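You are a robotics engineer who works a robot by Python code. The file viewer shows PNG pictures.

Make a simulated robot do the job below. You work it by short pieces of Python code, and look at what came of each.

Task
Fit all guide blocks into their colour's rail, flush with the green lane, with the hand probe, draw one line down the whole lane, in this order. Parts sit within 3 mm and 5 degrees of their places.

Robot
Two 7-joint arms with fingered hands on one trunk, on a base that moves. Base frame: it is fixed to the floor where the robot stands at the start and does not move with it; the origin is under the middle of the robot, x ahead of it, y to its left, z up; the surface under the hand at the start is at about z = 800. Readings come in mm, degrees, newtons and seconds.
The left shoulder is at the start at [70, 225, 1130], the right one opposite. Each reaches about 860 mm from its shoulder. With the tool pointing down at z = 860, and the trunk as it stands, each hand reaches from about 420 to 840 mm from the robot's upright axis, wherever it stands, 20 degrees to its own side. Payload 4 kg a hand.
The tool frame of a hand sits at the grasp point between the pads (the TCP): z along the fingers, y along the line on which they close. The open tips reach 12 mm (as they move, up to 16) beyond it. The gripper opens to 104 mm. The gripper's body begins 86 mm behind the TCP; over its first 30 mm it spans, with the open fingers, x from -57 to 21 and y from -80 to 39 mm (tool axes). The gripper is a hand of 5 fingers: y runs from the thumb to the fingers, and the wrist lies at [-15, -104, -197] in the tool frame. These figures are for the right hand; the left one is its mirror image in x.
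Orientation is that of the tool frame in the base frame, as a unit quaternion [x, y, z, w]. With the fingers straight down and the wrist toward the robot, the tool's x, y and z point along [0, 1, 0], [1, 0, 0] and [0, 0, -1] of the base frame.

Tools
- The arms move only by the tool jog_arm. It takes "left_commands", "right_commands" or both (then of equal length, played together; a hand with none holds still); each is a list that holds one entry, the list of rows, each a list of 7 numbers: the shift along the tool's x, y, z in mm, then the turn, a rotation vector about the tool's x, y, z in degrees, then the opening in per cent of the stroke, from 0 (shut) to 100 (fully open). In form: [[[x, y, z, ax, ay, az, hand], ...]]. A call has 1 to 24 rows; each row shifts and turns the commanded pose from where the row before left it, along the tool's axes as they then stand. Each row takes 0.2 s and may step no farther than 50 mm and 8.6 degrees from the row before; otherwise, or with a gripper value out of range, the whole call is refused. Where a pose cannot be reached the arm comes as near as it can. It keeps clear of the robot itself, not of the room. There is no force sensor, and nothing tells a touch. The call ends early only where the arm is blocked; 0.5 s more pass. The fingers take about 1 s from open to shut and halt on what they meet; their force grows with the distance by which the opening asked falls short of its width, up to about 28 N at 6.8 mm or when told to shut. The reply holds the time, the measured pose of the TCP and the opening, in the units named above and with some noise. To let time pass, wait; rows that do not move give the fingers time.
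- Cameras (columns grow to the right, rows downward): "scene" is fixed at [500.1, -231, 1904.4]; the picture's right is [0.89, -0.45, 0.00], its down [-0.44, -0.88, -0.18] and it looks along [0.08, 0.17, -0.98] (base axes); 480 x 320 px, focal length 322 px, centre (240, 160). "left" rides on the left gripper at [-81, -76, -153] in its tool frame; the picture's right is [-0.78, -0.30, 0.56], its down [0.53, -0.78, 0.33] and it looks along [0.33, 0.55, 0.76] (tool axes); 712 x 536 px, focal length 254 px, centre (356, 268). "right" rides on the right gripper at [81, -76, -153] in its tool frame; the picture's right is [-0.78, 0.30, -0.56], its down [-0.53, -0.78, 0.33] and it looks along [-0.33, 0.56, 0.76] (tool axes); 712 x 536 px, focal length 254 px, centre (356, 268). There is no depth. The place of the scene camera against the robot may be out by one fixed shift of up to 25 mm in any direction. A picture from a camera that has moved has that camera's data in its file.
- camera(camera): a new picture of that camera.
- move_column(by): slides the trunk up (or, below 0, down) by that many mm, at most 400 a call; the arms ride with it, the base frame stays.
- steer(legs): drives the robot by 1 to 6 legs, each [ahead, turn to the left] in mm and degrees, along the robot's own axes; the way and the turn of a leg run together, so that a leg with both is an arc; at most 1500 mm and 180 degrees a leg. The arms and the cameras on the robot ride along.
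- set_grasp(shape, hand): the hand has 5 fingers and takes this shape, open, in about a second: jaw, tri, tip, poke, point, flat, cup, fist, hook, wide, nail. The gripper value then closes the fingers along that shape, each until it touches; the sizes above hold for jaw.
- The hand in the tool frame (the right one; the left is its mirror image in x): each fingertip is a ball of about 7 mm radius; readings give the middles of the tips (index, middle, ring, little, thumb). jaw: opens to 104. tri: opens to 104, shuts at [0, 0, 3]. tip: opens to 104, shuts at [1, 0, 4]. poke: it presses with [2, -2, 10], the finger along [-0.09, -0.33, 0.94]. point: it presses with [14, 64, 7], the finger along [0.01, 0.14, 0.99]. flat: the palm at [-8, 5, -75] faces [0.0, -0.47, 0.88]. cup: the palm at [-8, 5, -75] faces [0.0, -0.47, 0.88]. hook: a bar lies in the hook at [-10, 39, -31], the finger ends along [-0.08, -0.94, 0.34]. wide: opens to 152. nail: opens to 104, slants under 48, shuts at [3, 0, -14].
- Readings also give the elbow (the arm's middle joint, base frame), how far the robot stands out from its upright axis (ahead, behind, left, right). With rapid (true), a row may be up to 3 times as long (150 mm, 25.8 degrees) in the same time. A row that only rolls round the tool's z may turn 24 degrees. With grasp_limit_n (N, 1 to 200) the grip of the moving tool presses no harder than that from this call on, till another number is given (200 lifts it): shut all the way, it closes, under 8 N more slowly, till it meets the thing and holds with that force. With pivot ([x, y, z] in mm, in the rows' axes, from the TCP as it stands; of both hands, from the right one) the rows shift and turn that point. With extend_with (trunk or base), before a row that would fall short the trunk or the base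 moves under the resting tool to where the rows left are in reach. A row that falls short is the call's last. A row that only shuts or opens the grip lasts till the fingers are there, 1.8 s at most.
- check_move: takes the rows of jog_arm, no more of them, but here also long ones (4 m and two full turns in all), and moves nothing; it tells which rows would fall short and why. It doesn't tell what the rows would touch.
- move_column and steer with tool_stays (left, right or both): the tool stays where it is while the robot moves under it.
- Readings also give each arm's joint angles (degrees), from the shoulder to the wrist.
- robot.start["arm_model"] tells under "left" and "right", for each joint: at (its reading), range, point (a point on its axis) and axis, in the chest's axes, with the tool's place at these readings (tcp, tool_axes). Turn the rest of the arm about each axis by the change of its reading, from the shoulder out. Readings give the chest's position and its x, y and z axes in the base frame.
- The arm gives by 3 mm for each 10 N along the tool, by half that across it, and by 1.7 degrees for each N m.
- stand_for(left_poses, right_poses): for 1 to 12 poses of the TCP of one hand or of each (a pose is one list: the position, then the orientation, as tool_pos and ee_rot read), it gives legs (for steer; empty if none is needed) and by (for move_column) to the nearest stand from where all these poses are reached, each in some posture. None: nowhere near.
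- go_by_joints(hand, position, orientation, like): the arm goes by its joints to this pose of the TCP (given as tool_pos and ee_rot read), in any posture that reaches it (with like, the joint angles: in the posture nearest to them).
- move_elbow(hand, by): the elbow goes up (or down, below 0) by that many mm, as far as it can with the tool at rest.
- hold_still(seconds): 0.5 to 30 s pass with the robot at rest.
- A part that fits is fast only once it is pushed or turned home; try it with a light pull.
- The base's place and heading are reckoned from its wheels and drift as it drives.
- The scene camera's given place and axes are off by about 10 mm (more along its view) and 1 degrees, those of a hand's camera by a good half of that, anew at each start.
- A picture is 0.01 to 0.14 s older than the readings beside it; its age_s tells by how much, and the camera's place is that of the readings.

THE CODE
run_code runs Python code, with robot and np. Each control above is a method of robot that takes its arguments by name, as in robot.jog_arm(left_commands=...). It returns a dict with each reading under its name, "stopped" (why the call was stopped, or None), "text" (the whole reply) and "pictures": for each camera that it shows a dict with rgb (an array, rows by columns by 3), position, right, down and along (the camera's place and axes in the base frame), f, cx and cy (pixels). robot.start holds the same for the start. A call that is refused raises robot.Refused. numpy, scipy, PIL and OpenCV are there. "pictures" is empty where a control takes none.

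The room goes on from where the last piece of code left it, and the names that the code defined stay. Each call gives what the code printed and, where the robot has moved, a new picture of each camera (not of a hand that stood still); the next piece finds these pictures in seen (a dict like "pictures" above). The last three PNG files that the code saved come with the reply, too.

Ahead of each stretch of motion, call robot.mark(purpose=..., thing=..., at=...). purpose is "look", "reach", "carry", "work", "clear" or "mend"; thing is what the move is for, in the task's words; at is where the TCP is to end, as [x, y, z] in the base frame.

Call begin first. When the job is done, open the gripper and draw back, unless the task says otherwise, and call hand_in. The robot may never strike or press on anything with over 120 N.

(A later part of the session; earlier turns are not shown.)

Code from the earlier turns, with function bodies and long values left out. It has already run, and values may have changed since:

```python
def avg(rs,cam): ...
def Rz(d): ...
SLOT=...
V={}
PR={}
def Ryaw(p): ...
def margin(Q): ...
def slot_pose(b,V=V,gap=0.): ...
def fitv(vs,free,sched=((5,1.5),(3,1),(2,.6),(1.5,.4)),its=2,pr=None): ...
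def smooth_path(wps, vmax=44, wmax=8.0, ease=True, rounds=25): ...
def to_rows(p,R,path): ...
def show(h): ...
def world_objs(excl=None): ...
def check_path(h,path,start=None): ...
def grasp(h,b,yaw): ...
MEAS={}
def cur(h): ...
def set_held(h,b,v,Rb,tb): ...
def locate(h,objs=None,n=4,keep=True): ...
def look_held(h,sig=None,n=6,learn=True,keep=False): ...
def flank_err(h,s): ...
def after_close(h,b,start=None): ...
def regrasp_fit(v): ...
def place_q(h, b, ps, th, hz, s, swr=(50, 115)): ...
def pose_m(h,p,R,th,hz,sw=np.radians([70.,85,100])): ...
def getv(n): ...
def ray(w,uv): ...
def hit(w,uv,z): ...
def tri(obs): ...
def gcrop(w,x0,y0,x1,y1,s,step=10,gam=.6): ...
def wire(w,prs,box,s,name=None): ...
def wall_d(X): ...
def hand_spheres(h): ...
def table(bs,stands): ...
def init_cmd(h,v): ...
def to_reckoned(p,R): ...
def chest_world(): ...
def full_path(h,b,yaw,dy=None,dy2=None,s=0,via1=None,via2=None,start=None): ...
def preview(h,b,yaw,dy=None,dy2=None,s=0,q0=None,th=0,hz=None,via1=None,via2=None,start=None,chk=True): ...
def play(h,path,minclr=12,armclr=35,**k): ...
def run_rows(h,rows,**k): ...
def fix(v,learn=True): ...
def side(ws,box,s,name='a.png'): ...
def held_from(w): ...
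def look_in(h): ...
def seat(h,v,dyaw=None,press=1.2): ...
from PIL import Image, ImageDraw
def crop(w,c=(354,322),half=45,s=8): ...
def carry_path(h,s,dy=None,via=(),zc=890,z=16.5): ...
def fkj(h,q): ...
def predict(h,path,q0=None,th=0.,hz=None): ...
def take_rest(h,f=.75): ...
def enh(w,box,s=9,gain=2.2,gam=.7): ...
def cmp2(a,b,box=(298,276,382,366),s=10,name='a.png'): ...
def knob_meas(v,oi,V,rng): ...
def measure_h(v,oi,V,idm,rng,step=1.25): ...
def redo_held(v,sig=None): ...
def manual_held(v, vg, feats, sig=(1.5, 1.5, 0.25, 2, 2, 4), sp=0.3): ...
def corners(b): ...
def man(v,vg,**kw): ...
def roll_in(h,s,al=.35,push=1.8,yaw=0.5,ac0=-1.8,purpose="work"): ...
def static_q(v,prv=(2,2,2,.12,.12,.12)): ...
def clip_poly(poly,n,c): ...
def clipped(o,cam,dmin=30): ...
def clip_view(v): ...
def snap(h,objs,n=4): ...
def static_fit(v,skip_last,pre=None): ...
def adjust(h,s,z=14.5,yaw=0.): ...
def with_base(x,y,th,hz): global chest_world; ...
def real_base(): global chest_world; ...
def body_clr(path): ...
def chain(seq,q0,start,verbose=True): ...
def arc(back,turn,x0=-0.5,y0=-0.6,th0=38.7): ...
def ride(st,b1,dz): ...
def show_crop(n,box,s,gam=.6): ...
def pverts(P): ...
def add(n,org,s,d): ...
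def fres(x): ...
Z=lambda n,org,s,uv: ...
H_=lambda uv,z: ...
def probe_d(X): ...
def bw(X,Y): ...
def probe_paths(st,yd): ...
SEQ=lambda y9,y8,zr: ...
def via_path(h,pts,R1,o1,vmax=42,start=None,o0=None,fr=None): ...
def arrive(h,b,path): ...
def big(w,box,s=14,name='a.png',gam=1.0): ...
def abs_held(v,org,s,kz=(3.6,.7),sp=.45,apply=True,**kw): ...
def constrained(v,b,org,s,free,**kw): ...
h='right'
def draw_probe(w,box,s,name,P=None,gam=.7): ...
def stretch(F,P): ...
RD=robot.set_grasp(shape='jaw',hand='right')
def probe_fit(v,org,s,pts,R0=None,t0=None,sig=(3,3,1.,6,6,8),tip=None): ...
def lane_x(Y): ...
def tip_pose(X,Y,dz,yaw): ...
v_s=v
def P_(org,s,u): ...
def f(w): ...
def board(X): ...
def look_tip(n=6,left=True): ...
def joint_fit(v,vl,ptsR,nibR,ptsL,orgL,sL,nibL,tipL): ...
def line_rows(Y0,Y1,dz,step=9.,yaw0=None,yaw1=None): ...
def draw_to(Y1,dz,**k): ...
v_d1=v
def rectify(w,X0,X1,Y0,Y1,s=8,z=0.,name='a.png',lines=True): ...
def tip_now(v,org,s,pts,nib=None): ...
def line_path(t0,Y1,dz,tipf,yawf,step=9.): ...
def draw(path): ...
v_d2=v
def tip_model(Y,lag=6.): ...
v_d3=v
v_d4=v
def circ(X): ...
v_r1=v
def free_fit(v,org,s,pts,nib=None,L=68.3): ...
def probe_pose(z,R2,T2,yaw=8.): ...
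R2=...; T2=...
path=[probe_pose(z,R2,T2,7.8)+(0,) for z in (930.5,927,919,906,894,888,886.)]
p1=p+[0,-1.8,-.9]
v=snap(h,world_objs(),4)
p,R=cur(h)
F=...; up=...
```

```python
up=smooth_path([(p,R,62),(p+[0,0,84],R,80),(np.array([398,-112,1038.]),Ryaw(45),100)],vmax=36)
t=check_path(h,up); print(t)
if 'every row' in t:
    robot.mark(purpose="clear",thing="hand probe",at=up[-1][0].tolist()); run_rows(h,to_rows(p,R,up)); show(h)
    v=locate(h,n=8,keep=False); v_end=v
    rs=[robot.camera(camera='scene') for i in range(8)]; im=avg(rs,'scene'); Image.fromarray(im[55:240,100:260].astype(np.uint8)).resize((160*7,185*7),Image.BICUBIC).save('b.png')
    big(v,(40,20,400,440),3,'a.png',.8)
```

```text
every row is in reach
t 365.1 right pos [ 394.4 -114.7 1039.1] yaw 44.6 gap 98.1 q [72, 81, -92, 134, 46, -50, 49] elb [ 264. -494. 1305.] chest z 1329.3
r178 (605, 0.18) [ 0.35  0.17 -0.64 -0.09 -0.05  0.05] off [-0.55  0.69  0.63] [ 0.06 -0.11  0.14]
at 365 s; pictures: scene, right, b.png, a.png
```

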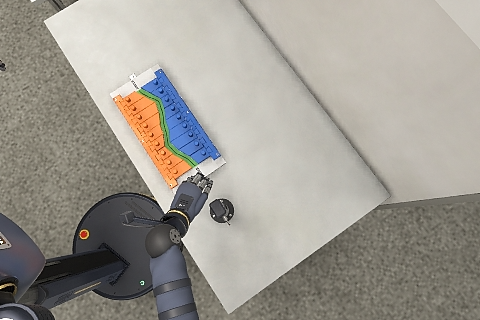

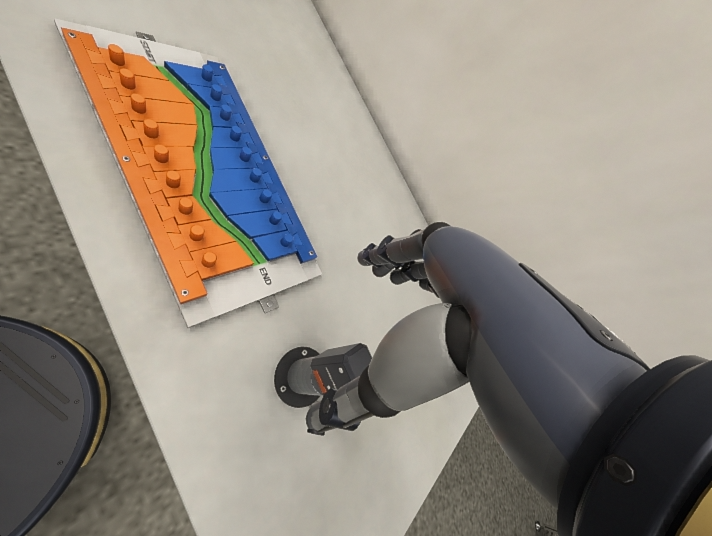

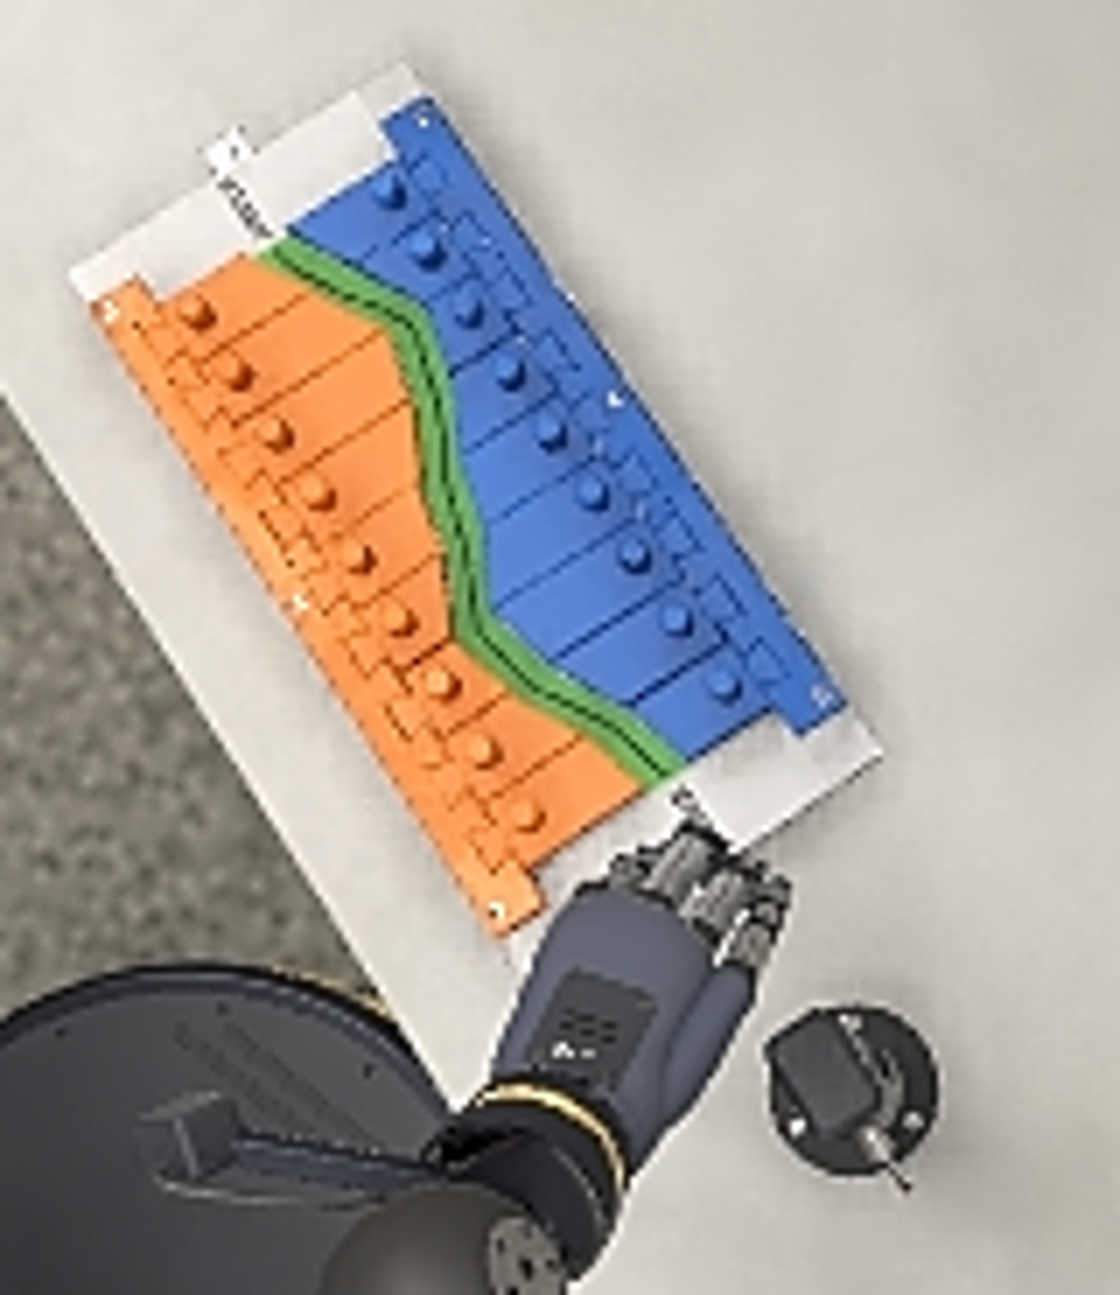

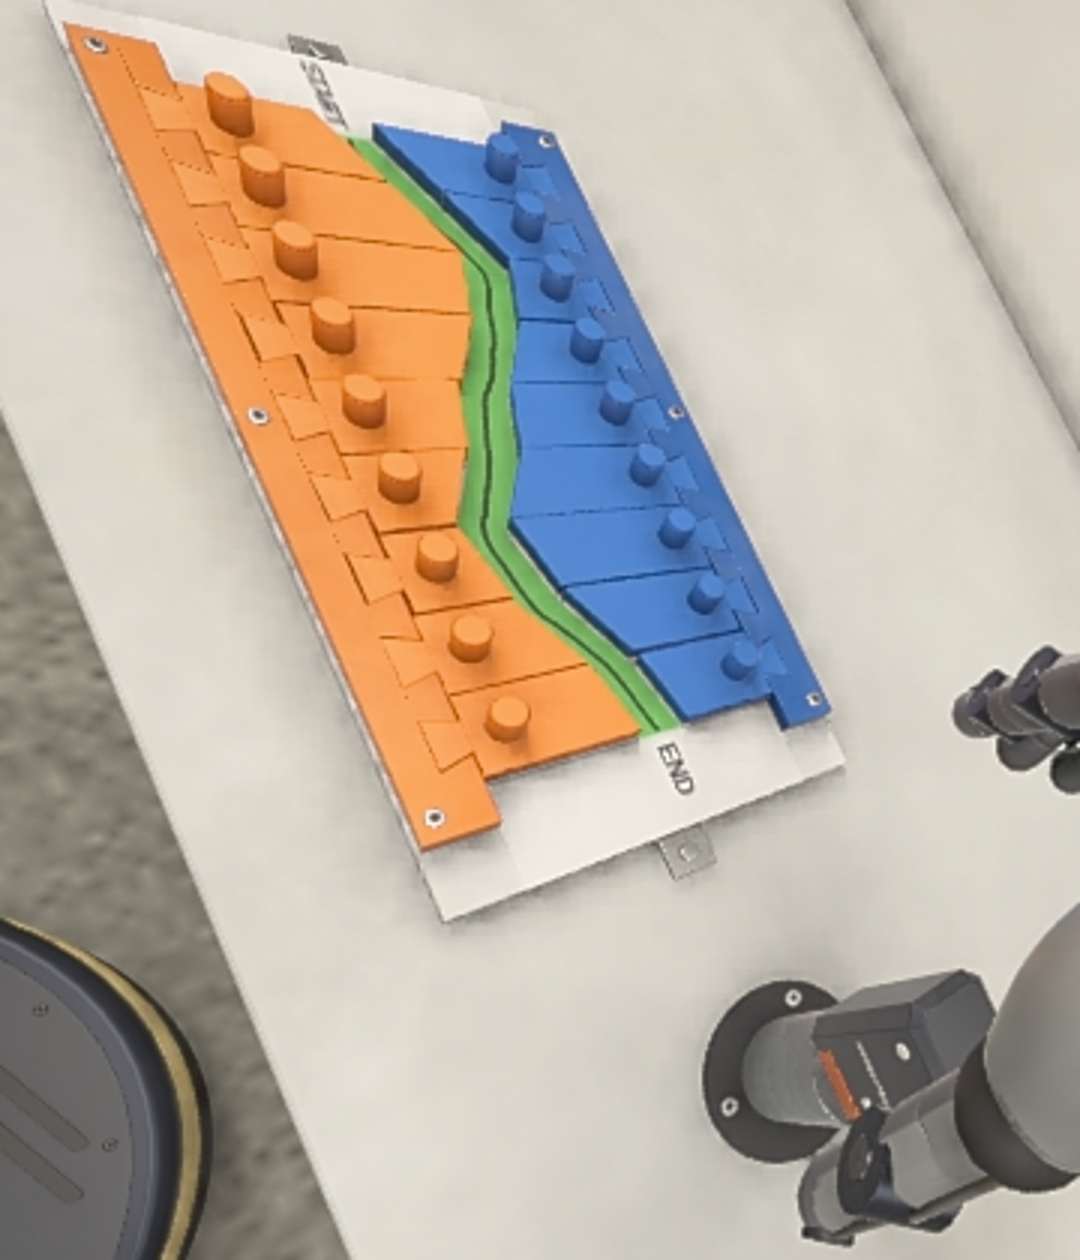

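```python
def outlines(w,X0,X1,Y0,Y1,s,name):
    I,_,_,_=rectify(w,X0,X1,Y0,Y1,s,z=10.67,name=None,lines=False); d=ImageDraw.Draw(I)
    for b in SLOT:
        o,a=slot_pose(b,V,.6); c=corners(b); P=np.array([c[k] for k in ('dm1','dp1','np1','sp1','ep1','em1','sm1','nm1')],float)@Rz(a).T+o
        for X in P: q=board(X); x=(q[0]-X0)*s; y=(Y1-q[1])*s; d.ellipse([x-2,y-2,x+2,y+2],fill=(255,255,255))
    I.save(name)
outlines(v_end,-100,100,-195,195,4,'a.png'); outlines(v_d3,-100,100,-195,195,4,'b.png')
views=[v_s,v_d1,v_d2,v_d3,v_d4,v_r1,v_end]; qs=['q_'+b for b in sorted(SLOT,key=lambda b:(b[0],SLOT[b]))]
try:
    fitv(views,qs,((3,1.),(2,.6),(1.5,.4)),pr={**PR,**{q:(np.zeros(3),np.array([2,2,4.])) for q in qs}})
except Exception as e: print('fit',e)
for q in qs: print(q,SLOT[q[2:]],V[q].round(2))
```

```text
q_B9 0 [-1.02 -0.33  0.42]
q_B7 1 [-0.18 -0.09 -0.32]
q_B2 2 [ 0.01 -0.   -0.51]
q_B5 3 [0.34 0.69 0.74]
q_B1 4 [-0.28  0.61 -0.18]
q_B6 5 [ 0.   -0.05 -0.91]
q_B4 6 [-0.56  0.07 -1.47]
q_B3 7 [ 0.09  0.21 -1.44]
q_B8 8 [-0.81  0.56 -0.68]
q_O7 0 [-0.6   0.37 -0.22]
q_O5 1 [1.9  0.32 0.93]
q_O3 2 [ 0.    0.06 -0.24]
q_O1 3 [ 1.32 -0.02  0.21]
q_O4 4 [0.44 0.32 0.77]
q_O2 5 [-0.42  0.2   1.43]
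q_O9 6 [1.36 0.11 0.23]
q_O6 7 [0. 0. 0.]
q_O8 8 [0.24 0.31 0.3 ]
at 365 s; pictures: a.png, b.png
```

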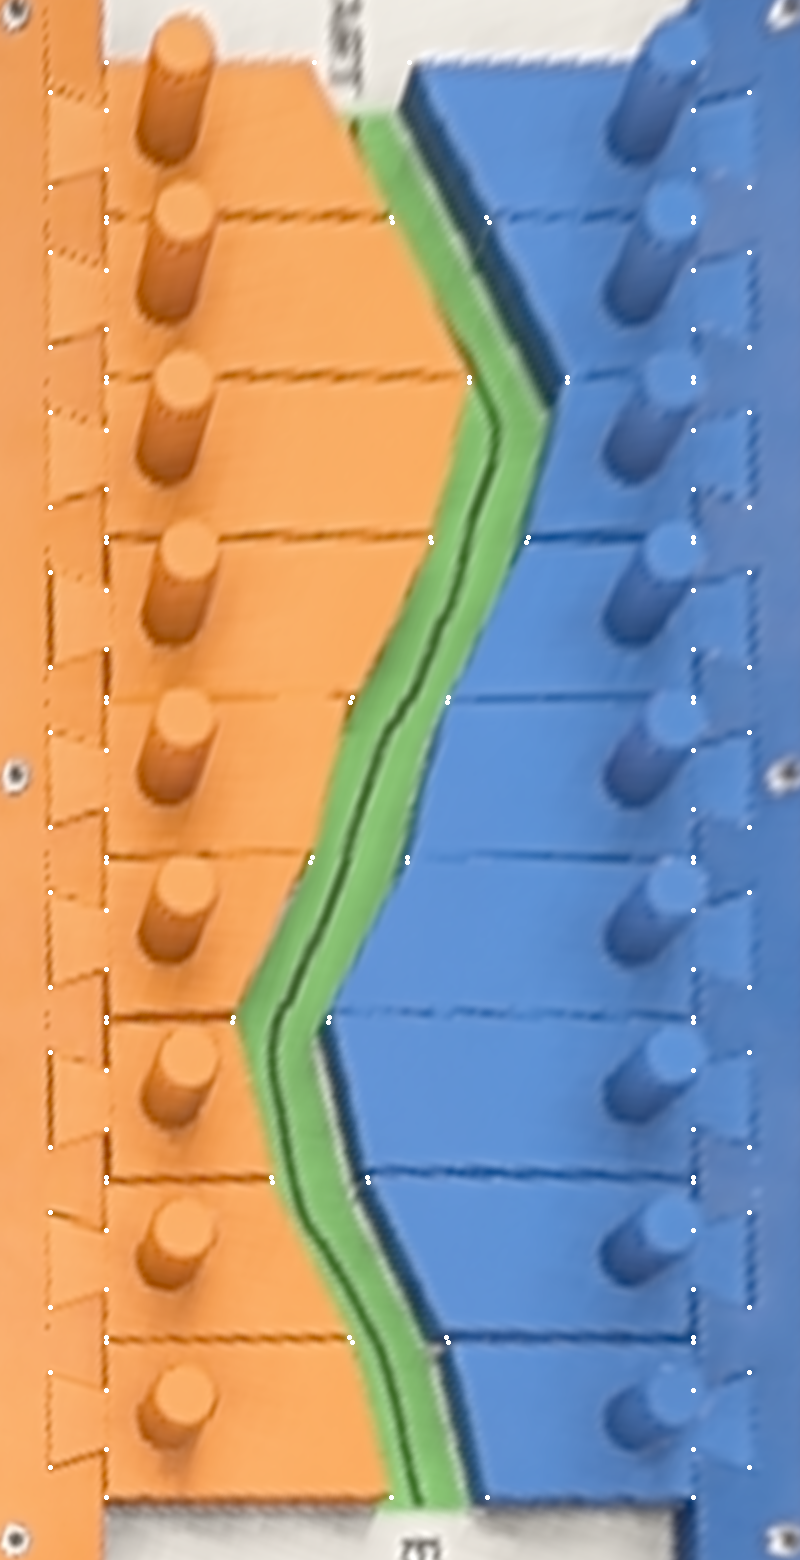

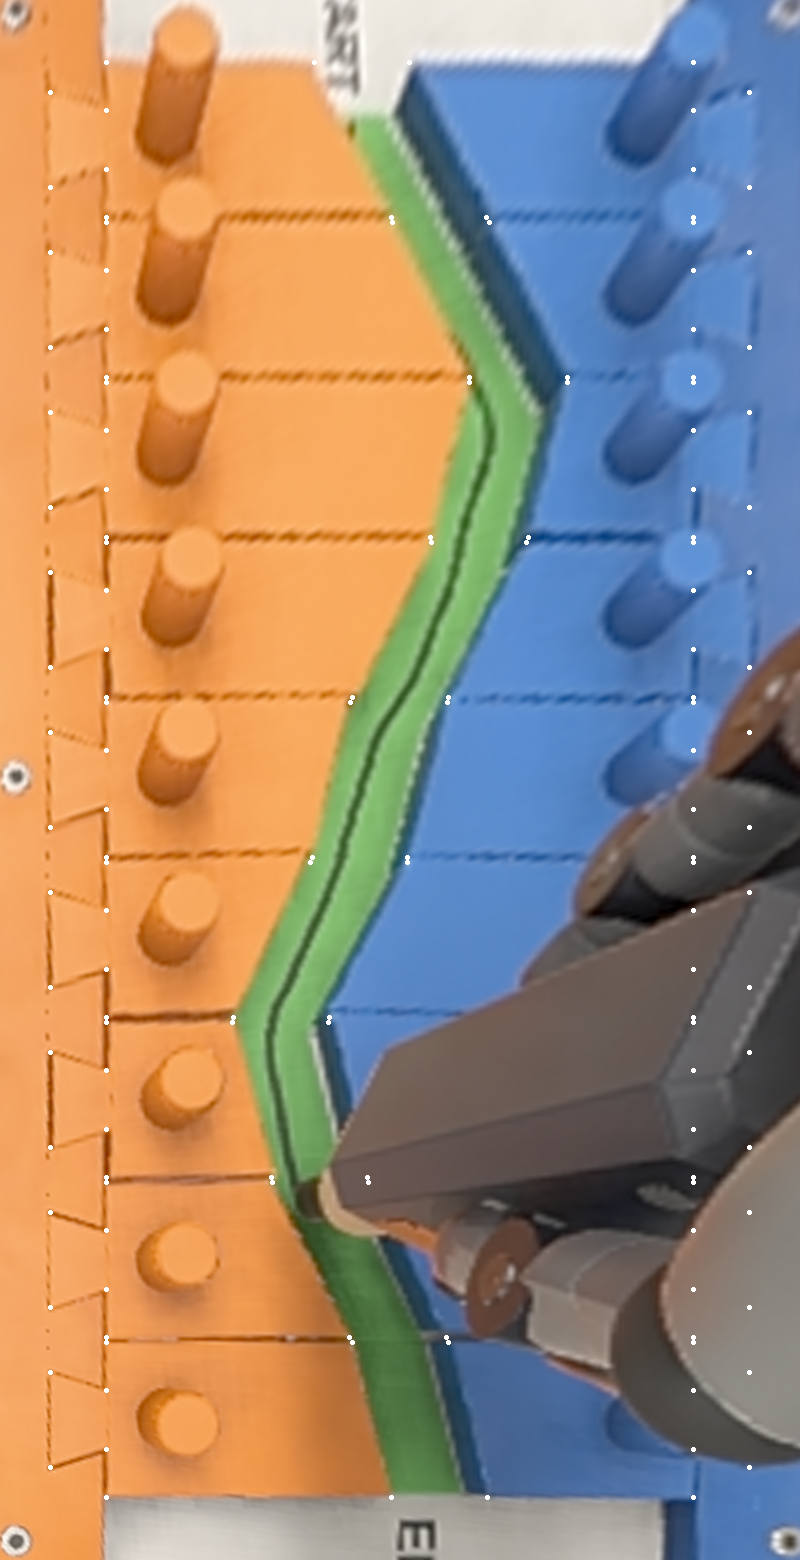

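Request:
hand_in()

```text
Handed in.
```

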